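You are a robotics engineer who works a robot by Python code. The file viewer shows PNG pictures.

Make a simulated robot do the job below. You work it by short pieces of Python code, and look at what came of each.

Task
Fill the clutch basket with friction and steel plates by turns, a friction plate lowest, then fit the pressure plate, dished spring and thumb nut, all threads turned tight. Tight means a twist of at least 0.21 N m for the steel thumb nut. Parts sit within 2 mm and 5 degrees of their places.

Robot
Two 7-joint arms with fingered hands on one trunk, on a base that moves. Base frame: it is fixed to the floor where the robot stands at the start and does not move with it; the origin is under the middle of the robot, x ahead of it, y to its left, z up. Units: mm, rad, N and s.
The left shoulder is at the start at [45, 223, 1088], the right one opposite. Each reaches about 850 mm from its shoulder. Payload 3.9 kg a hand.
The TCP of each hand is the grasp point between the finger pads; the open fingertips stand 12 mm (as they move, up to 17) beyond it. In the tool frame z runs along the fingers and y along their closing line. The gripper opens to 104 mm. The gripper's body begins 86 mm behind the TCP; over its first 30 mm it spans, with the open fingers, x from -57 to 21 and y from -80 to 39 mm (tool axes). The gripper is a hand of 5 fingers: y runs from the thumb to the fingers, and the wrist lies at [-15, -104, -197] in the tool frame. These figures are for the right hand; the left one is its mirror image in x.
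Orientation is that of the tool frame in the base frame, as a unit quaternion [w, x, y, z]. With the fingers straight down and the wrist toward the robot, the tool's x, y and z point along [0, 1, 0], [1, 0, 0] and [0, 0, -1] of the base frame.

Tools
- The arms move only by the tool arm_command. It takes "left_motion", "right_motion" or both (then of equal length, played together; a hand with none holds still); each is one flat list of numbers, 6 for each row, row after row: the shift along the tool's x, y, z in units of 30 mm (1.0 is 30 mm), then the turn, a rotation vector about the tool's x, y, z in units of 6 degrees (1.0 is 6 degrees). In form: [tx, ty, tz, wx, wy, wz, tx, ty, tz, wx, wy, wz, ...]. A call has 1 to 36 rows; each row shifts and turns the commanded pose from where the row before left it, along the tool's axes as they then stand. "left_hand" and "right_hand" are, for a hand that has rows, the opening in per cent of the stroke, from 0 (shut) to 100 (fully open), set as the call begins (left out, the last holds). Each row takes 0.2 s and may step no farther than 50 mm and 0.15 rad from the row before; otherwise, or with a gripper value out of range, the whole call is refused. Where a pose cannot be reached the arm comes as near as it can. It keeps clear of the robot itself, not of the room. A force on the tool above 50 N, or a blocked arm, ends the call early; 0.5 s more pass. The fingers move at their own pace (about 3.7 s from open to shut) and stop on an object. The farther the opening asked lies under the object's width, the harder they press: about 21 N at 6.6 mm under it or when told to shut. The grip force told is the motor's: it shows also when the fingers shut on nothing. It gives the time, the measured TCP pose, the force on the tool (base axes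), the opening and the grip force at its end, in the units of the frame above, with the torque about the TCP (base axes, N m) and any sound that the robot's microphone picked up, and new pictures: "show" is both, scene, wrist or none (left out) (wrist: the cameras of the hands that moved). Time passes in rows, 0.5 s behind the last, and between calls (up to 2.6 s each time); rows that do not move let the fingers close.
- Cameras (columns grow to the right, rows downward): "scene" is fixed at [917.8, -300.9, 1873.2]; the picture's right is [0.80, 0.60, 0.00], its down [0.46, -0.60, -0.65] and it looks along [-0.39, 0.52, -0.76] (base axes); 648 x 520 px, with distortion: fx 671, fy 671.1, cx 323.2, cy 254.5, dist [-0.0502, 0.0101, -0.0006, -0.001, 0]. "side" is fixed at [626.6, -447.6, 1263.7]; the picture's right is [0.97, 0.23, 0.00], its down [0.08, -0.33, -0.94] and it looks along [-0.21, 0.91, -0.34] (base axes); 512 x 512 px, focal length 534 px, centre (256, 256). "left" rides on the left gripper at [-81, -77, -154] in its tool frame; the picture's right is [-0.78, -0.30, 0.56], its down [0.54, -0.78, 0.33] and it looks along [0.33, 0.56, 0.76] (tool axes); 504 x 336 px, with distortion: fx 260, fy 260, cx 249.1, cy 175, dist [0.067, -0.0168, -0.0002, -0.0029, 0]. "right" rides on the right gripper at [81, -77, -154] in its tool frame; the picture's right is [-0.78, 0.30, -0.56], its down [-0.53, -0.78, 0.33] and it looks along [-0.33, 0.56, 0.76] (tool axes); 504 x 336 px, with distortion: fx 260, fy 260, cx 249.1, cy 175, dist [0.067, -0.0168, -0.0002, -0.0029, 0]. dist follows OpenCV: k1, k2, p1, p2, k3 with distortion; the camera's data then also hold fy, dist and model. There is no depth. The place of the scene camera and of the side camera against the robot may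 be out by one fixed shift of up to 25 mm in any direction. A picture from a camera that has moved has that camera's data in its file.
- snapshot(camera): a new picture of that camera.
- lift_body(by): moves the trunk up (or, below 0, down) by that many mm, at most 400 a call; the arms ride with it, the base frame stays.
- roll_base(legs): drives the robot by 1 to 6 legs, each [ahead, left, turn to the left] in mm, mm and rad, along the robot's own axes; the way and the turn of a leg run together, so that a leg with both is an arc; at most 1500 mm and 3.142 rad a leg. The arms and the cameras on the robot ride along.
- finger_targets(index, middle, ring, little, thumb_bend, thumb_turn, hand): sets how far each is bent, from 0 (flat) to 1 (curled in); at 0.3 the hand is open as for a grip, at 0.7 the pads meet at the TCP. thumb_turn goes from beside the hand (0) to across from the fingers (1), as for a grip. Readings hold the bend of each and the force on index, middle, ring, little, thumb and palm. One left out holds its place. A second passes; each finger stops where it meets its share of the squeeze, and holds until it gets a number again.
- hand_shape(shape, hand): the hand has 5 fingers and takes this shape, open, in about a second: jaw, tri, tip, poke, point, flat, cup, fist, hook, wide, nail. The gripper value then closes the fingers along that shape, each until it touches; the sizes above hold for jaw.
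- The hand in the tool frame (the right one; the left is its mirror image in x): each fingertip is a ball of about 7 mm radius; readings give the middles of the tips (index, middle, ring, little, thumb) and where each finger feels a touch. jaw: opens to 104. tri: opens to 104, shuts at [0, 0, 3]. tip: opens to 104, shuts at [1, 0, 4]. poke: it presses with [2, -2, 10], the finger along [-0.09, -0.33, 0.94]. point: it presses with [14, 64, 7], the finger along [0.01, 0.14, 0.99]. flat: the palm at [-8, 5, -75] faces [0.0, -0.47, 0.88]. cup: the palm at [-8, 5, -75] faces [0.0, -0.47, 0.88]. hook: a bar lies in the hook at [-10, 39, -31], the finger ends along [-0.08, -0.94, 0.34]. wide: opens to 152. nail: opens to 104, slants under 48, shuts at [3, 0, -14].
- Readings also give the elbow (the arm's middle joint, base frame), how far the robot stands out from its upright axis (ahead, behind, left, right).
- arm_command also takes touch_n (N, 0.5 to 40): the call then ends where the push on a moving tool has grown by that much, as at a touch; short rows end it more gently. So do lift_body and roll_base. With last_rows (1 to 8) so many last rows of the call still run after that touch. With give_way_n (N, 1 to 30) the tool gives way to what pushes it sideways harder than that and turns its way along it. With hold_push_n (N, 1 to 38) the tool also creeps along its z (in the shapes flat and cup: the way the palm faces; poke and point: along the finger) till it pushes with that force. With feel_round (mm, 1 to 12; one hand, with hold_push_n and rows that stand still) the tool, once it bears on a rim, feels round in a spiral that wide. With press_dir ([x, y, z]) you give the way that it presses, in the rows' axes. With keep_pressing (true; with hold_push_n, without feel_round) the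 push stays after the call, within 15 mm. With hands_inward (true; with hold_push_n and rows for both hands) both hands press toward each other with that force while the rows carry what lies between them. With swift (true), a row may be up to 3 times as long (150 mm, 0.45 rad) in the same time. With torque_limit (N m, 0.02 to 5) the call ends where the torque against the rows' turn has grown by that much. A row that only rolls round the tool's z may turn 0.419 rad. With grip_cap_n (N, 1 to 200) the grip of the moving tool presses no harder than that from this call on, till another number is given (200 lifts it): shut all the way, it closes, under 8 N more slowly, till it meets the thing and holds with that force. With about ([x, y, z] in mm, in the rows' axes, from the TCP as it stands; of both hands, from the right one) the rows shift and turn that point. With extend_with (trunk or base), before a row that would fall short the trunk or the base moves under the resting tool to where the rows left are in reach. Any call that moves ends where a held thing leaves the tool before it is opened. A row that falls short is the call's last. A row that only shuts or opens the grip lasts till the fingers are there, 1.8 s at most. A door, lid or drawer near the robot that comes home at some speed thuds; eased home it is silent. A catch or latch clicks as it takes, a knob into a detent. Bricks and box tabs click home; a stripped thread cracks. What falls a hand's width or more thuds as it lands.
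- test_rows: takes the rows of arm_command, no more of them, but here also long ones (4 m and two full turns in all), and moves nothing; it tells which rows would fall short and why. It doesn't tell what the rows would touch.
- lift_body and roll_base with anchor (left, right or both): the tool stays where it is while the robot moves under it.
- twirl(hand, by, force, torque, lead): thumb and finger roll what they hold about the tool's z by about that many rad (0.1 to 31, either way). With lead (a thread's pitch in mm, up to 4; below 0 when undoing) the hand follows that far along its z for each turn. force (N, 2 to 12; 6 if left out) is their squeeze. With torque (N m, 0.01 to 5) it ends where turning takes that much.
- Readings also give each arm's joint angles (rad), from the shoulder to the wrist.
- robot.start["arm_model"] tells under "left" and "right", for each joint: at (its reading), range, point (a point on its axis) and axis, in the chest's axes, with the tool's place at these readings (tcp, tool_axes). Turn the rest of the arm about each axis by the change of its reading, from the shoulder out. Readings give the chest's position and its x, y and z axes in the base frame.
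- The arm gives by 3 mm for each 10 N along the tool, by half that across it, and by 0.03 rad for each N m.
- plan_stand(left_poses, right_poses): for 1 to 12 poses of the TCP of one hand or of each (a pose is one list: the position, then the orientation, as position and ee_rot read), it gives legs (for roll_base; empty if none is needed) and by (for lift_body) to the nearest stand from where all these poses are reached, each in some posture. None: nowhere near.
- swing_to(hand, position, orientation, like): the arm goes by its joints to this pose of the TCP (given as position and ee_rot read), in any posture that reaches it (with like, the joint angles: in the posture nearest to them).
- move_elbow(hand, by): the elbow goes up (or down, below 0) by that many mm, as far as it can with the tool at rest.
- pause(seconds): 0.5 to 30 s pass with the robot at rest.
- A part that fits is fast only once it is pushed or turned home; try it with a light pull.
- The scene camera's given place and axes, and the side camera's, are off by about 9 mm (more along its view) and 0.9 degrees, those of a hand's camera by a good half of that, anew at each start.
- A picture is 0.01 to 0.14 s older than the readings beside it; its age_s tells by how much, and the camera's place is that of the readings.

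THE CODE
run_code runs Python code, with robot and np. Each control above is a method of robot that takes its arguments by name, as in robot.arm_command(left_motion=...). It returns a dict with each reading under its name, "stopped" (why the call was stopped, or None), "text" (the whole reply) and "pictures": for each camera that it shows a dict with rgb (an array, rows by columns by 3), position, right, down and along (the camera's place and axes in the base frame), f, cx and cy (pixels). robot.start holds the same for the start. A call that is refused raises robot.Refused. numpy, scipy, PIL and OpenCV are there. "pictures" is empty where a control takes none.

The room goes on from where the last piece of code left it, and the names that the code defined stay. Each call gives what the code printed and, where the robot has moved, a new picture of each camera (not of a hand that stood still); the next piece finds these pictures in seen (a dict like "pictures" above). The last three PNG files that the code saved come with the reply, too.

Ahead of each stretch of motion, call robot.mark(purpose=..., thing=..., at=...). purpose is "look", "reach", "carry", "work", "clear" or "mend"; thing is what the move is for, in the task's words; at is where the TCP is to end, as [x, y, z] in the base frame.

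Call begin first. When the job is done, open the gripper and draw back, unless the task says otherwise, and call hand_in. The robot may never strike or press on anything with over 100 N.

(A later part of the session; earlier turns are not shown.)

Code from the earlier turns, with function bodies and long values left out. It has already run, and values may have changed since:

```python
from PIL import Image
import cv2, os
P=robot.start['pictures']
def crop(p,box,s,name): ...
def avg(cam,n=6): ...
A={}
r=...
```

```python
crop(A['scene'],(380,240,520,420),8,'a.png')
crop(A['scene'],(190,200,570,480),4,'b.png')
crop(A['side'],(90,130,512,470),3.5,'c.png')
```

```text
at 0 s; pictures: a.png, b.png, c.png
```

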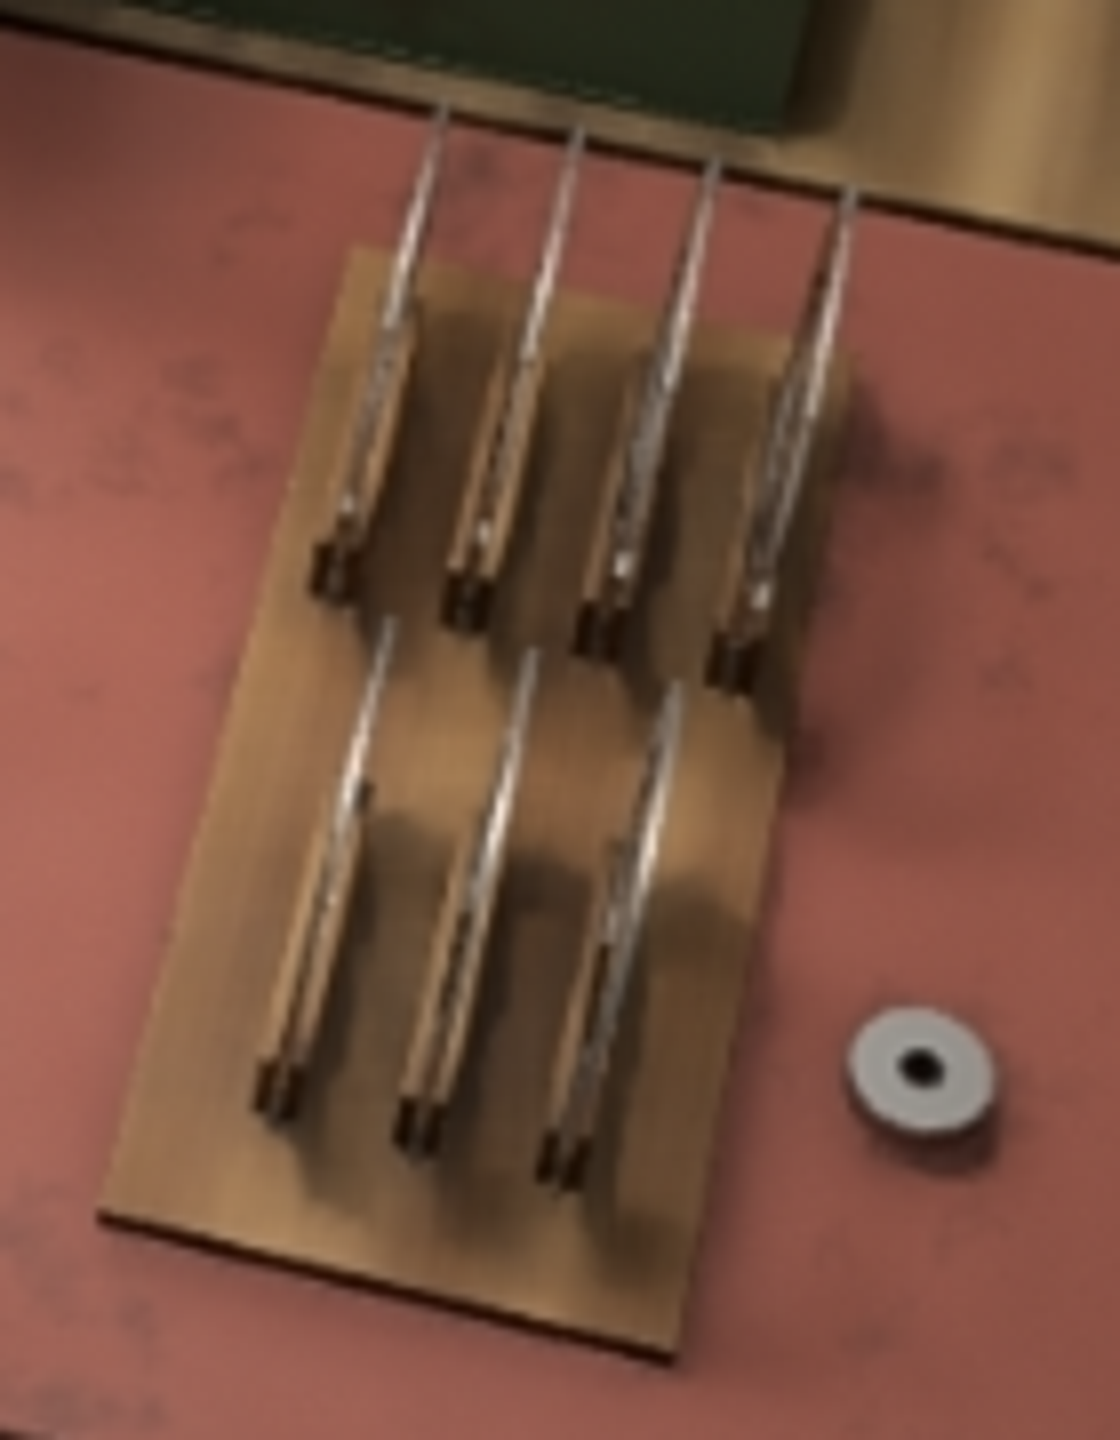

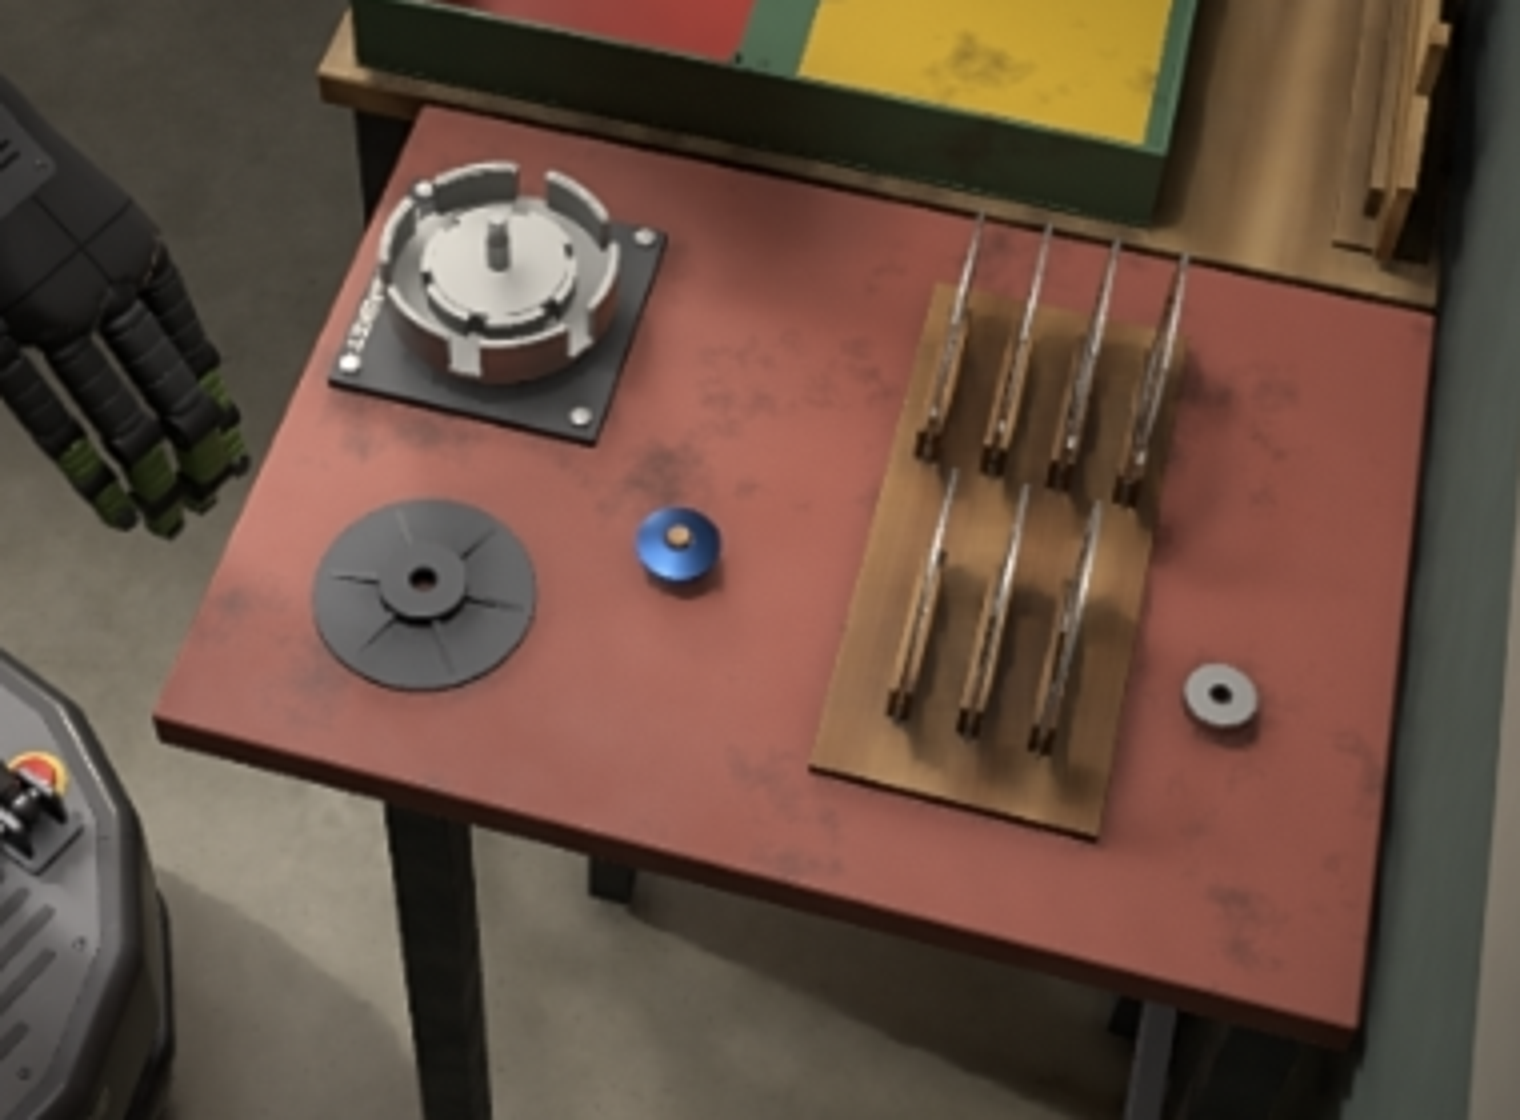

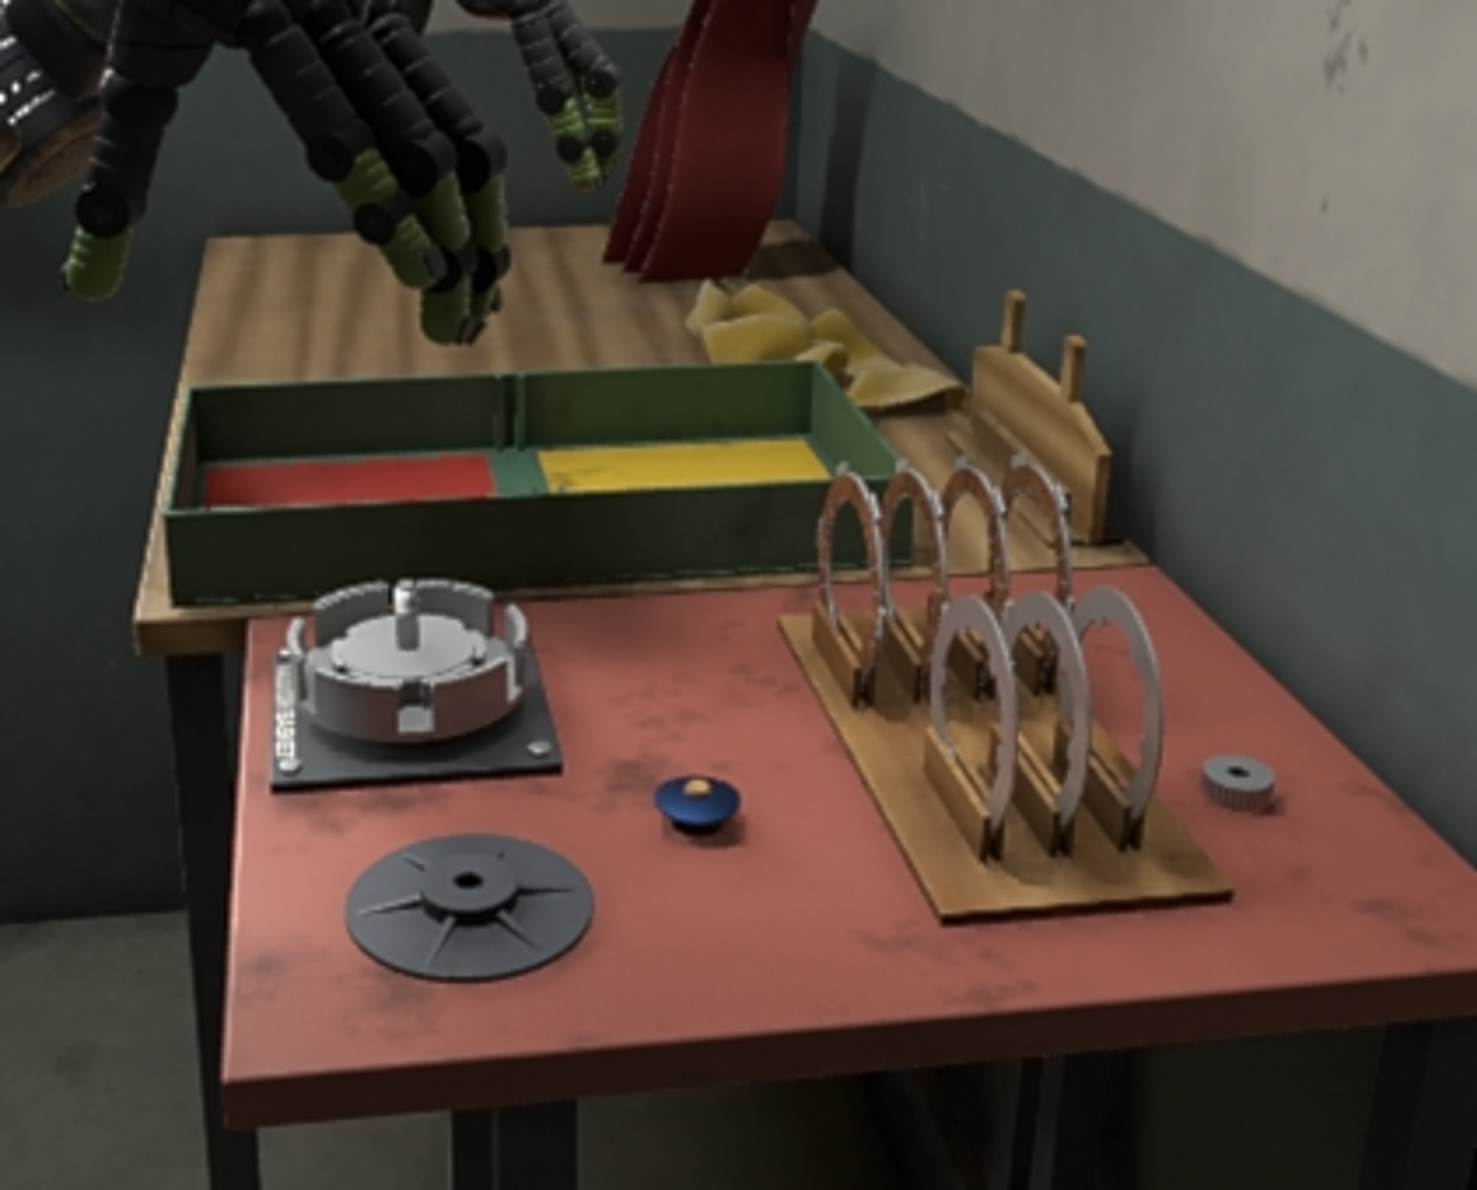

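```python
from scipy.spatial.transform import Rotation as Rot, Slerp
from scipy.optimize import least_squares
np.set_printoptions(precision=3,suppress=True,linewidth=160)
def q2R(q): return Rot.from_quat([q[1],q[2],q[3],q[0]]).as_matrix()
def R2q(R):
    q=Rot.from_matrix(R).as_quat(); return [q[3],q[0],q[1],q[2]]
def rv(v): return Rot.from_rotvec(v).as_matrix()
def camR(p):
    M=np.array([p['right'],p['down'],p['along']]).T
    U,_,Vt=np.linalg.svd(M); return U@Vt
CAL={c:np.zeros(6) for c in ['scene','side','left','right']}  # offsets in the camera frame
def campose(p,d):
    R=camR(p); return R@rv(d[3:]), np.array(p['position'])+R@d[:3]
def proj(p,X,d):
    R,t=campose(p,d); X=np.atleast_2d(X); Y=(X-t)@R
    x=Y[:,0]/Y[:,2]; y=Y[:,1]/Y[:,2]
    k=p.get('dist',None)
    if k is not None:
        r2=x*x+y*y; f=1+k[0]*r2+k[1]*r2**2+k[4]*r2**3
        x,y=x*f+2*k[2]*x*y+k[3]*(r2+2*x*x), y*f+k[2]*(r2+2*y*y)+2*k[3]*x*y
    return np.stack([p['f']*x+p['cx'],p.get('fy',p['f'])*y+p['cy']],1)
def ray(p,uv,d):
    R,t=campose(p,d); uv=np.atleast_2d(uv).astype(float)
    K=np.array([[p['f'],0,p['cx']],[0,p.get('fy',p['f']),p['cy']],[0,0,1]])
    k=p.get('dist',np.zeros(5))
    n=cv2.undistortPointsIter(uv.reshape(-1,1,2),K,np.array(k,float),None,None,(3,50,1e-9)).reshape(-1,2)
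    D=np.c_[n,np.ones(len(n))]@R.T
    return t,D/np.linalg.norm(D,axis=1)[:,None]
def onplane(p,uv,d,z=None,P0=None,N=None):
    t,D=ray(p,uv,d)
    if z is not None: P0=np.array([0,0,z]);N=np.array([0,0,1.])
    s=((P0-t)@N)/(D@N); return t+D*s[:,None]
def cp(x0,y0,s,**k): return {n:(x0+v[0]/s-.5,y0+v[1]/s-.5) for n,v in k.items()}
O={}
O['scene']={**cp(260,230,10,B1=(174,607),B2=(751,741),B3=(911,291),B4=(360,172),stud=(543,252),PP=(357,1147),peg=(996,1038)),
 **cp(380,240,8,nut=(921,1067),R1=(98,1210),R2=(677,1354),R4=(353,243)),**cp(190,200,4,T1=(155,715),T2=(1357,1028),T3=(1434,318),T4=(422,106))}
O['side']={**cp(155,285,9,B1=(160,572),B2=(802,527),B4=(146,285),stud=(460,108),PP=(619,867),peg=(1208,624)),
 **cp(300,250,9,nut=(1295,905),R1=(530,1272),R2=(1280,1208),R4=(110,510),T3=(1080,375)),**cp(90,130,3.5,T1=(222,1082),T4=(249,619))}
O['left']={**cp(320,170,8,B1=(1346,618),B2=(563,141),B3=(129,633),B4=(767,1220),stud=(606,573)),**cp(200,20,7,peg=(1246,795),R1=(1213,367),R4=(497,1245),T2=(692,37)),**cp(200,10,4,PP=(1136,516))}
O['right']=cp(0,0,5,PP=(224,1050),peg=(101,641),R1=(543,538),R2=(605,265),T1=(533,1443),T2=(781,146),nut=(378,60))
def tri(obs):
    M=np.zeros((3,3));b=np.zeros(3)
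    for p,uv,d in obs:
        t,D=ray(p,uv,d);Q=np.eye(3)-np.outer(D[0],D[0]);M+=Q;b+=Q@t
    return np.linalg.solve(M,b)
names=sorted({n for c in O for n in O[c]})
X0={n:tri([(A[c],O[c][n],CAL[c]) for c in O if n in O[c]]) for n in names}
cams=list(O)
def res(x):
    r=[];X={n:x[24+3*i:27+3*i] for i,n in enumerate(names)}
    for i,c in enumerate(cams):
        d=x[6*i:6*i+6]
        for n,uv in O[c].items(): r+=list((proj(A[c],X[n],d)[0]-uv)/0.4)
        s=(15,0.012) if c in('scene','side') else (3.5,0.006)
        r+=list(d[:3]/s[0])+list(d[3:]/s[1])
    for g in (['T1','T2','T3','T4'],['B1','B2','B3','B4'],['R1','R2','R4']):
        z=np.array([X[n][2] for n in g]); r+=list((z-z.mean())/0.3)
    return np.array(r)
s=least_squares(res,np.r_[np.zeros(24),np.concatenate([X0[n] for n in names])],x_scale='jac')
for i,c in enumerate(cams): CAL[c]=s.x[6*i:6*i+6]; print(c,CAL[c][:3],np.degrees(CAL[c][3:]))
X={n:s.x[24+3*i:27+3*i] for i,n in enumerate(names)}
for n in names: print(n,X[n],X0[n],[np.round(proj(A[c],X[n],CAL[c])[0]-O[c][n],1) for c in cams if n in O[c]])
print(s.cost)
```

```text
scene [ -0.383 -13.211  -7.587] [-0.478 -0.837 -0.042]
side [12.393 -1.915 -1.567] [-0.307  0.344 -0.301]
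left [ 0.394 -1.715 -1.133] [-0.22   0.371  0.133]
right [-2.497  0.85   0.592] [0.191 0.017 0.206]
B1 [330.489 288.411 808.612] [330.177 293.773 808.026] [array([0. , 0.2]), array([-0.4,  0. ]), array([-0.2, -0.1])]
B2 [443.578 332.303 808.674] [442.806 337.875 808.093] [array([0.2, 0.2]), array([0.1, 0.1]), array([0.1, 0.2])]
B3 [399.932 445.799 808.596] [409.207 457.147 797.727] [array([0.1, 0. ]), array([0.1, 0. ])]
B4 [285.929 401.261 808.446] [284.981 407.223 806.436] [array([-0.4, -0. ]), array([ 0.8, -0.5]), array([0.3, 0.1])]
PP [442.371 210.495 811.686] [442.004 213.385 811.133] [array([ 0.3, -0.1]), array([-0.1,  0.2]), array([ 0.1, -0.1]), array([-0.1, -0. ])]
R1 [641.243 242.184 805.071] [640.845 245.51  804.454] [array([ 0.3, -0.2]), array([ 0.2, -0.1]), array([0.3, 0.1]), array([0. , 0.3])]
R2 [763.465 290.054 805.062] [762.923 295.268 801.157] [array([ 0.2, -0.4]), array([ 0.2, -0. ]), array([0. , 0.5])]
R4 [537.169 513.475 805.023] [536.772 520.898 803.162] [array([-0.2,  0.5]), array([-0. , -0.4]), array([-0.2,  0.1])]
T1 [383.179  83.771 796.124] [382.122  86.37  796.032] [array([-0.4,  0.1]), array([ 0.2, -0.1]), array([-0.1, -0.1])]
T2 [896.072 281.679 796.09 ] [907.554 285.614 790.323] [array([-0.3,  0.2]), array([ 0.1, -0. ]), array([-0. , -0.6])]
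T3 [752.406 657.092 796.194] [750.955 693.737 775.338] [array([ 0. , -0.2]), array([0. , 0.3])]
T4 [240.407 456.395 796.192] [228.178 480.831 781.415] [array([ 0.2, -0.1]), array([-0.1,  0.2])]
nut [773.07  381.813 812.273] [772.953 388.363 807.606] [array([0.1, 0.2]), array([-0.2, -0.1]), array([ 0. , -0.1])]
peg [526.172 299.967 817.812] [525.9   303.379 816.796] [array([ 0.1, -0.2]), array([-0.2,  0.1]), array([-0.1, -0. ]), array([ 0.1, -0. ])]
stud [365.224 366.364 871.884] [364.855 371.725 870.853] [array([-0.2, -0.2]), array([-0.5,  0.2]), array([-0.3, -0.3])]
18.81888023890711
at 0 s; pictures: none, as the robot has not moved
```

```python
from PIL import ImageDraw
ang=np.radians(21.15); U=np.array([np.cos(ang),np.sin(ang),0]); V=np.array([-np.sin(ang),np.cos(ang),0]); Z=np.array([0,0,1.])
def rect(p,d,P0,e1,e2,half=70,s=8,grid=10,name=None,circ=()):
    n=int(2*half*s); a=(np.arange(n)+.5)/s-half
    G=P0+a[None,:,None]*e1-a[:,None,None]*e2
    uv=proj(p,G.reshape(-1,3),d).reshape(n,n,2).astype(np.float32)
    im=Image.fromarray(cv2.remap(p['rgb'],uv[...,0],uv[...,1],cv2.INTER_CUBIC))
    dr=ImageDraw.Draw(im,'RGBA')
    if grid:
      for g in np.arange(-(half//grid)*grid,half+1,grid):
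        c=(g+half)*s; col=(0,255,255,130 if g==0 else 45)
        dr.line([(c,0),(c,n)],fill=col); dr.line([(0,c),(n,c)],fill=col); dr.text((c+2,2),str(int(g)),fill=(255,255,0,255)); dr.text((2,c+2),str(int(-g)),fill=(255,255,0,255))
    for r_ in circ: dr.ellipse([(half-r_)*s,(half-r_)*s,(half+r_)*s,(half+r_)*s],outline=(0,255,0,160))
    if name: im.save(name)
    return im
def T3(**k):
    return tri([(A[c],uv,CAL[c]) for c,uv in k.items()])
def px(x0,y0,s,v): return (x0+v[0]/s-.5,y0+v[1]/s-.5)
BC=(X['B1']+X['B2']+X['B3']+X['B4'])/4
print(BC)
# near slot top corners, bottom corners
for a,b in [((420,548),(440,375)),((500,562),(529,370)),((427,630),(440,490)),((501,640),(531,486))]:
    q=T3(scene=px(260,230,10,a),side=px(155,285,9,b)); dd=q-BC; print(q,np.hypot(*dd[:2]),np.degrees(np.arctan2(dd[1],dd[0])))
print('stud base',T3(scene=px(260,230,10,(549,356)),side=px(155,285,9,(466,264))))
# rack slots
for a,b in [((281,1062),(667,1022)),((423,1098),(846,1007)),((567,1136),(1027,993)),((338,543),(333,638))]:
    q=T3(scene=px(380,240,8,a),side=px(300,250,9,b)); print(q,q@U,q@V)
print([(n,round(X[n]@U,1),round(X[n]@V,1)) for n in X])
```

```text
[364.982 366.944 808.582]
[379.75  308.916 845.549] 59.87741445120946 -75.72145822841219
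[394.475 315.974 844.953] 58.88749703454023 -59.94490530031911
[380.366 307.804 821.6  ] 61.10829316648702 -75.41884094552125
[394.795 314.777 821.166] 60.08505737319886 -60.25197337817199
stud base [366.011 367.069 838.444]
[659.658 285.162 829.426] 718.1126126425618 27.941008084278202
[689.723 296.645 829.571] 750.2956623991049 27.80329312269602
[720.293 307.676 829.952] 782.7860292809519 27.06153219478825
[592.511 415.26  828.847] 702.429074336604 173.50365300046218
[('B1', np.float64(412.3), np.float64(149.7)), ('B2', np.float64(533.6), np.float64(149.9)), ('B3', np.float64(533.8), np.float64(271.5)), ('B4', np.float64(411.4), np.float64(271.1)), ('PP', np.float64(488.5), np.float64(36.7)), ('R1', np.float64(685.4), np.float64(-5.5)), ('R2', np.float64(816.7), np.float64(-5.0)), ('R4', np.float64(686.3), np.float64(285.1)), ('T1', np.float64(387.6), np.float64(-60.1)), ('T2', np.float64(937.3), np.float64(-60.6)), ('T3', np.float64(938.8), np.float64(341.4)), ('T4', np.float64(388.9), np.float64(338.9)), ('nut', np.float64(858.8), np.float64(77.2)), ('peg', np.float64(599.0), np.float64(89.9)), ('stud', np.float64(472.8), np.float64(209.9))]
at 0 s; pictures: none, as the robot has not moved
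```

```python
ex=np.array([1,0,0.]);ey=np.array([0,1,0.])
def side_by(ims,name):
    w=sum(i.width for i in ims);h=max(i.height for i in ims);o=Image.new('RGB',(w,h));x=0
    for i in ims:o.paste(i,(x,0));x+=i.width
    o.save(name)
C=np.array([365.1,366.8,0])
side_by([rect(A['left'],CAL['left'],C+845*Z,ex,ey,70,6),rect(A['scene'],CAL['scene'],C+845*Z,ex,ey,70,6)],'a.png')
side_by([rect(A['left'],CAL['left'],702.4*U+212*V+860*Z,-V,Z,70,6),rect(A['left'],CAL['left'],C+838*Z,ex,ey,70,6)],'b.png')
side_by([rect(A['left'],CAL['left'],718.3*U+67*V+860*Z,-V,Z,70,6),rect(A['right'],CAL['right'],718.3*U+67*V+860*Z,-V,Z,70,6)],'c.png')
```

```text
at 0 s; pictures: a.png, b.png, c.png
```

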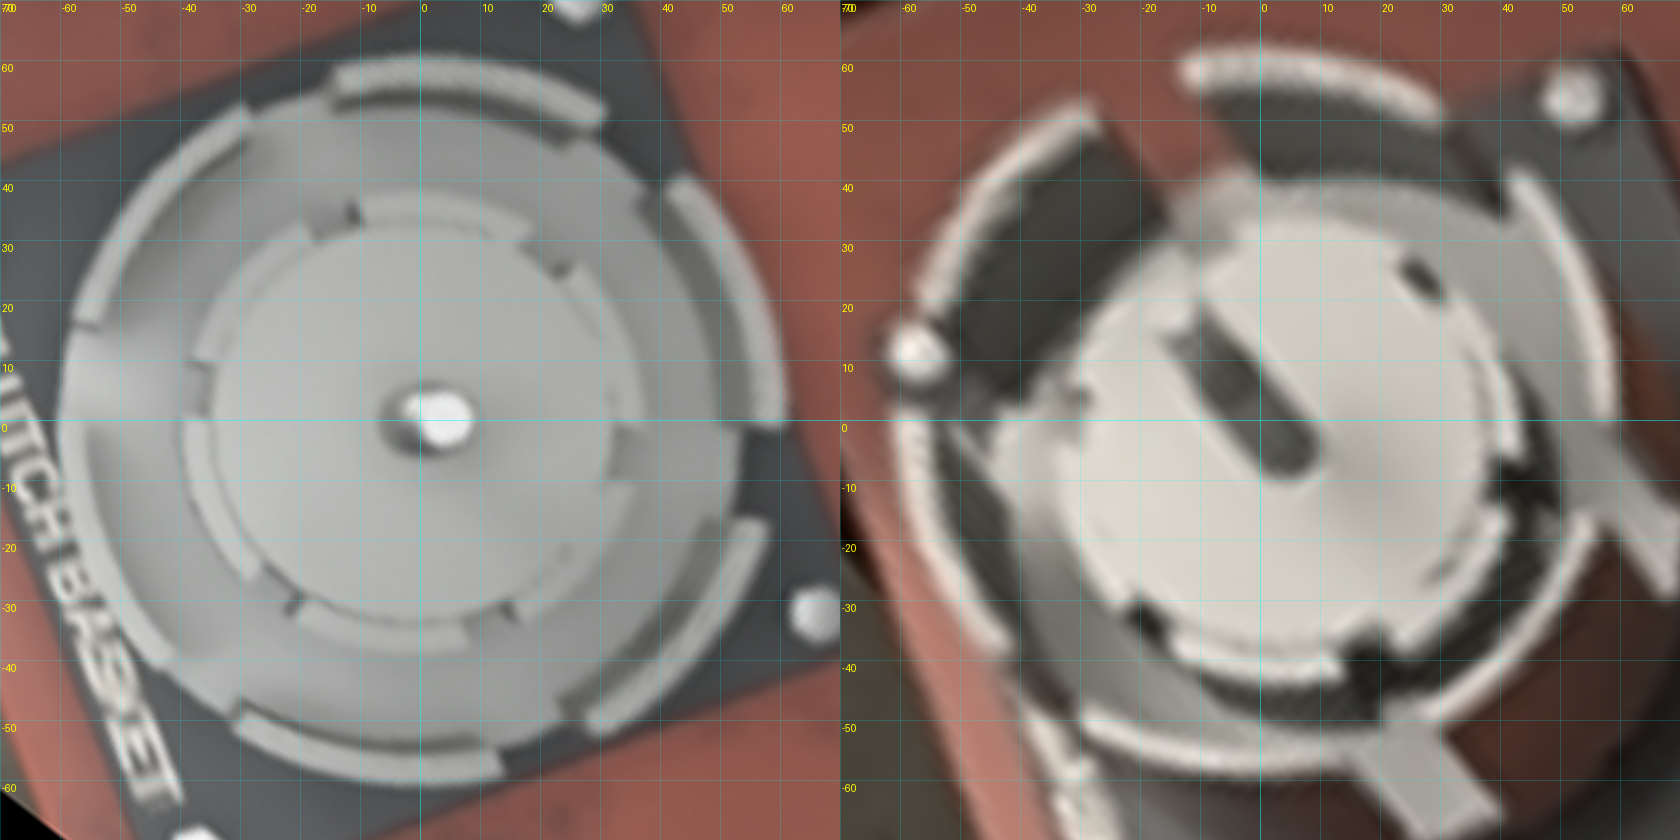

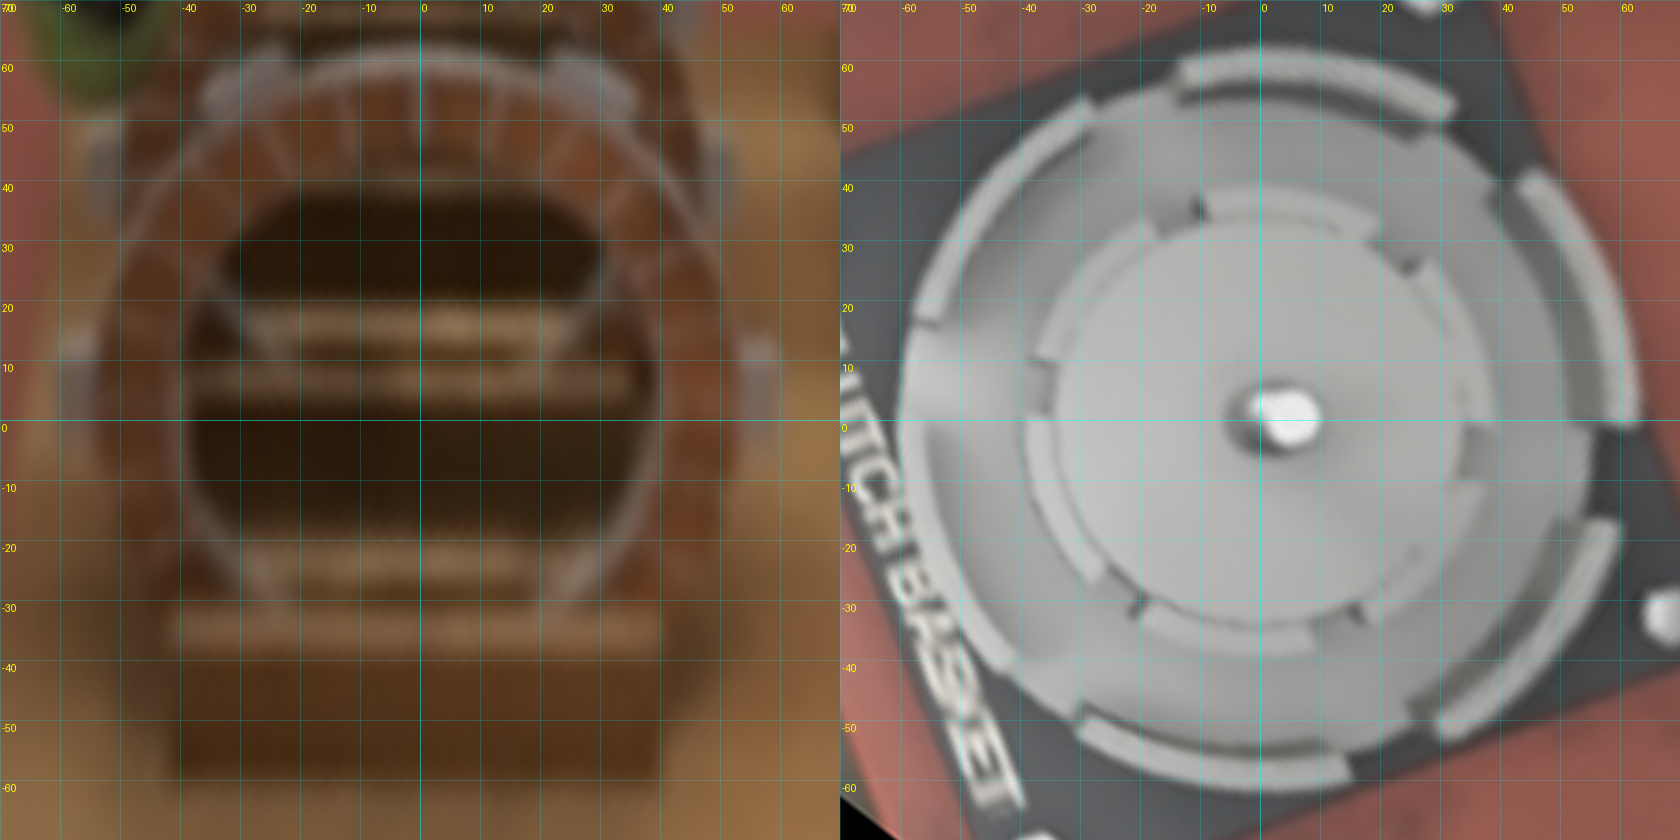

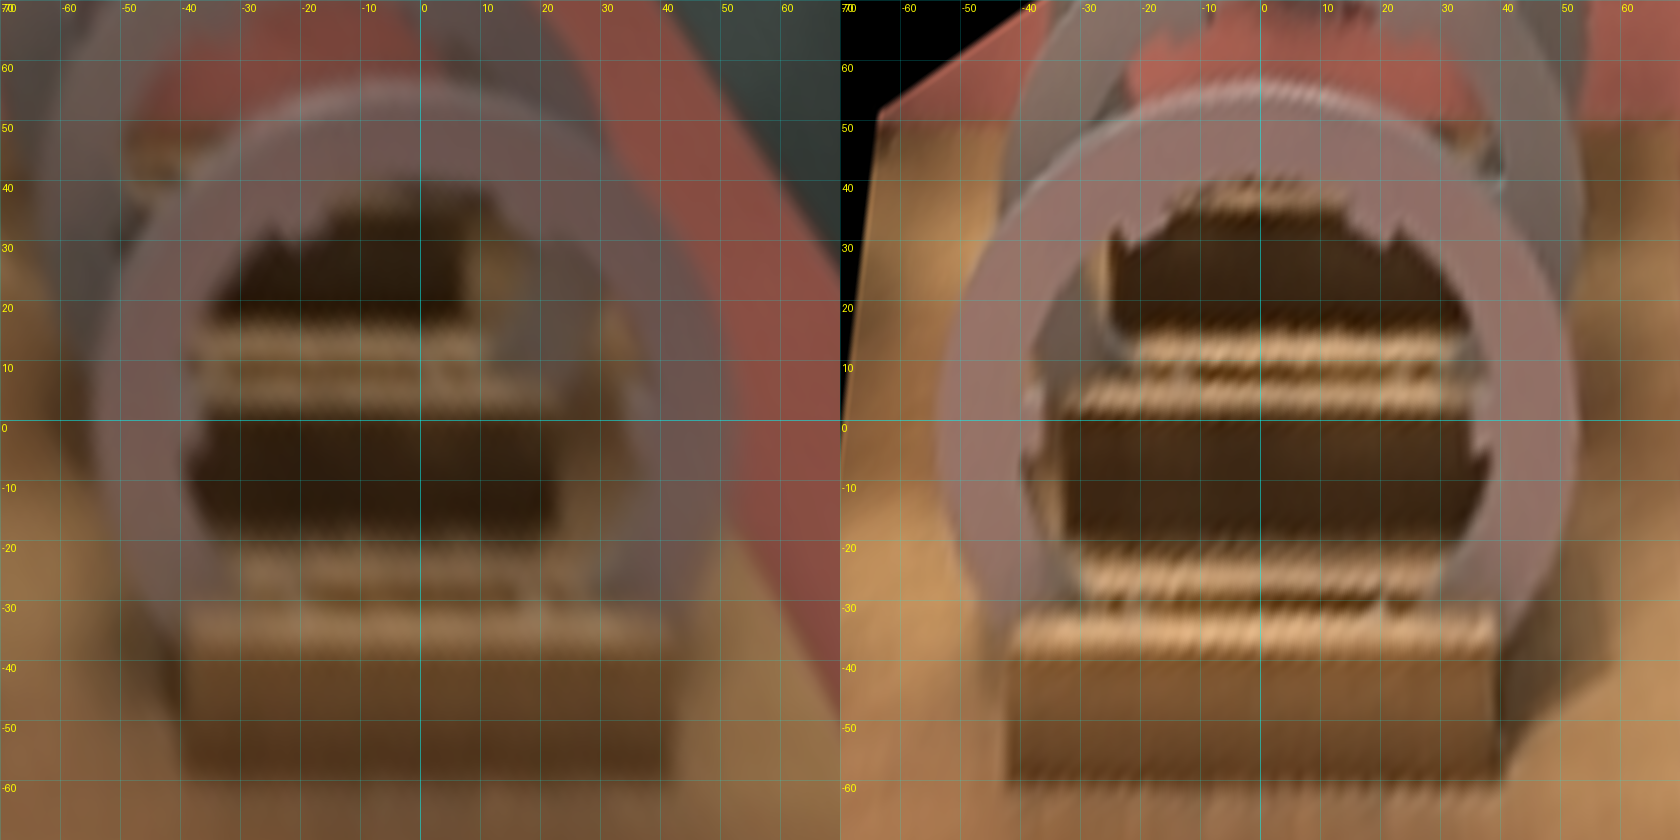

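```python
S=robot.start
def pose(r,h='left'): return np.array(r[h+'_position'],float),q2R(r[h+'_ee_rot'])
def tipsW(r,h='left'):
    p,R=pose(r,h); return p+np.array(r[h+'_fingertips'])@R.T
def over(p,d,box,s,name=None,curves=(),pts=(),balls=(),gain=1.0):
    rgb=np.clip(255*(p['rgb']/255.)**(1/gain),0,255).astype(np.uint8)
    im=Image.fromarray(rgb).crop(box); im=im.resize((int(im.width*s),int(im.height*s)),Image.BICUBIC)
    dr=ImageDraw.Draw(im,'RGBA')
    f=lambda Q:(proj(p,Q,d)+.5-np.array(box[:2]))*s
    for c in curves: dr.line([tuple(q) for q in f(c)],fill=(0,255,0,170))
    for q in pts:
        u=f(q)[0]; dr.ellipse([u[0]-2,u[1]-2,u[0]+2,u[1]+2],fill=(255,0,0,255))
    for q in balls:
        u=f(q)[0]; R,t=campose(p,d); rr=7*p['f']/((q-t)@R[:,2])*s; dr.ellipse([u[0]-rr,u[1]-rr,u[0]+rr,u[1]+rr],outline=(255,0,255,255))
    if name: im.save(name)
    return im
tp=np.r_[tipsW(S,'left'),tipsW(S,'right')]
over(A['side'],CAL['side'],(90,100,290,240),8,'a.png',balls=tp,gain=1.8)
side_by([over(A['scene'],CAL['scene'],(300,80,400,200),8,balls=tp,gain=1.8),over(A['scene'],CAL['scene'],(160,230,270,350),8,balls=tp,gain=1.8)],'b.png')
over(A['right'],CAL['right'],(180,100,400,336),6,'c.png',balls=tp[5:],gain=1.5)
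```

```text
at 0 s; pictures: a.png, b.png, c.png
```

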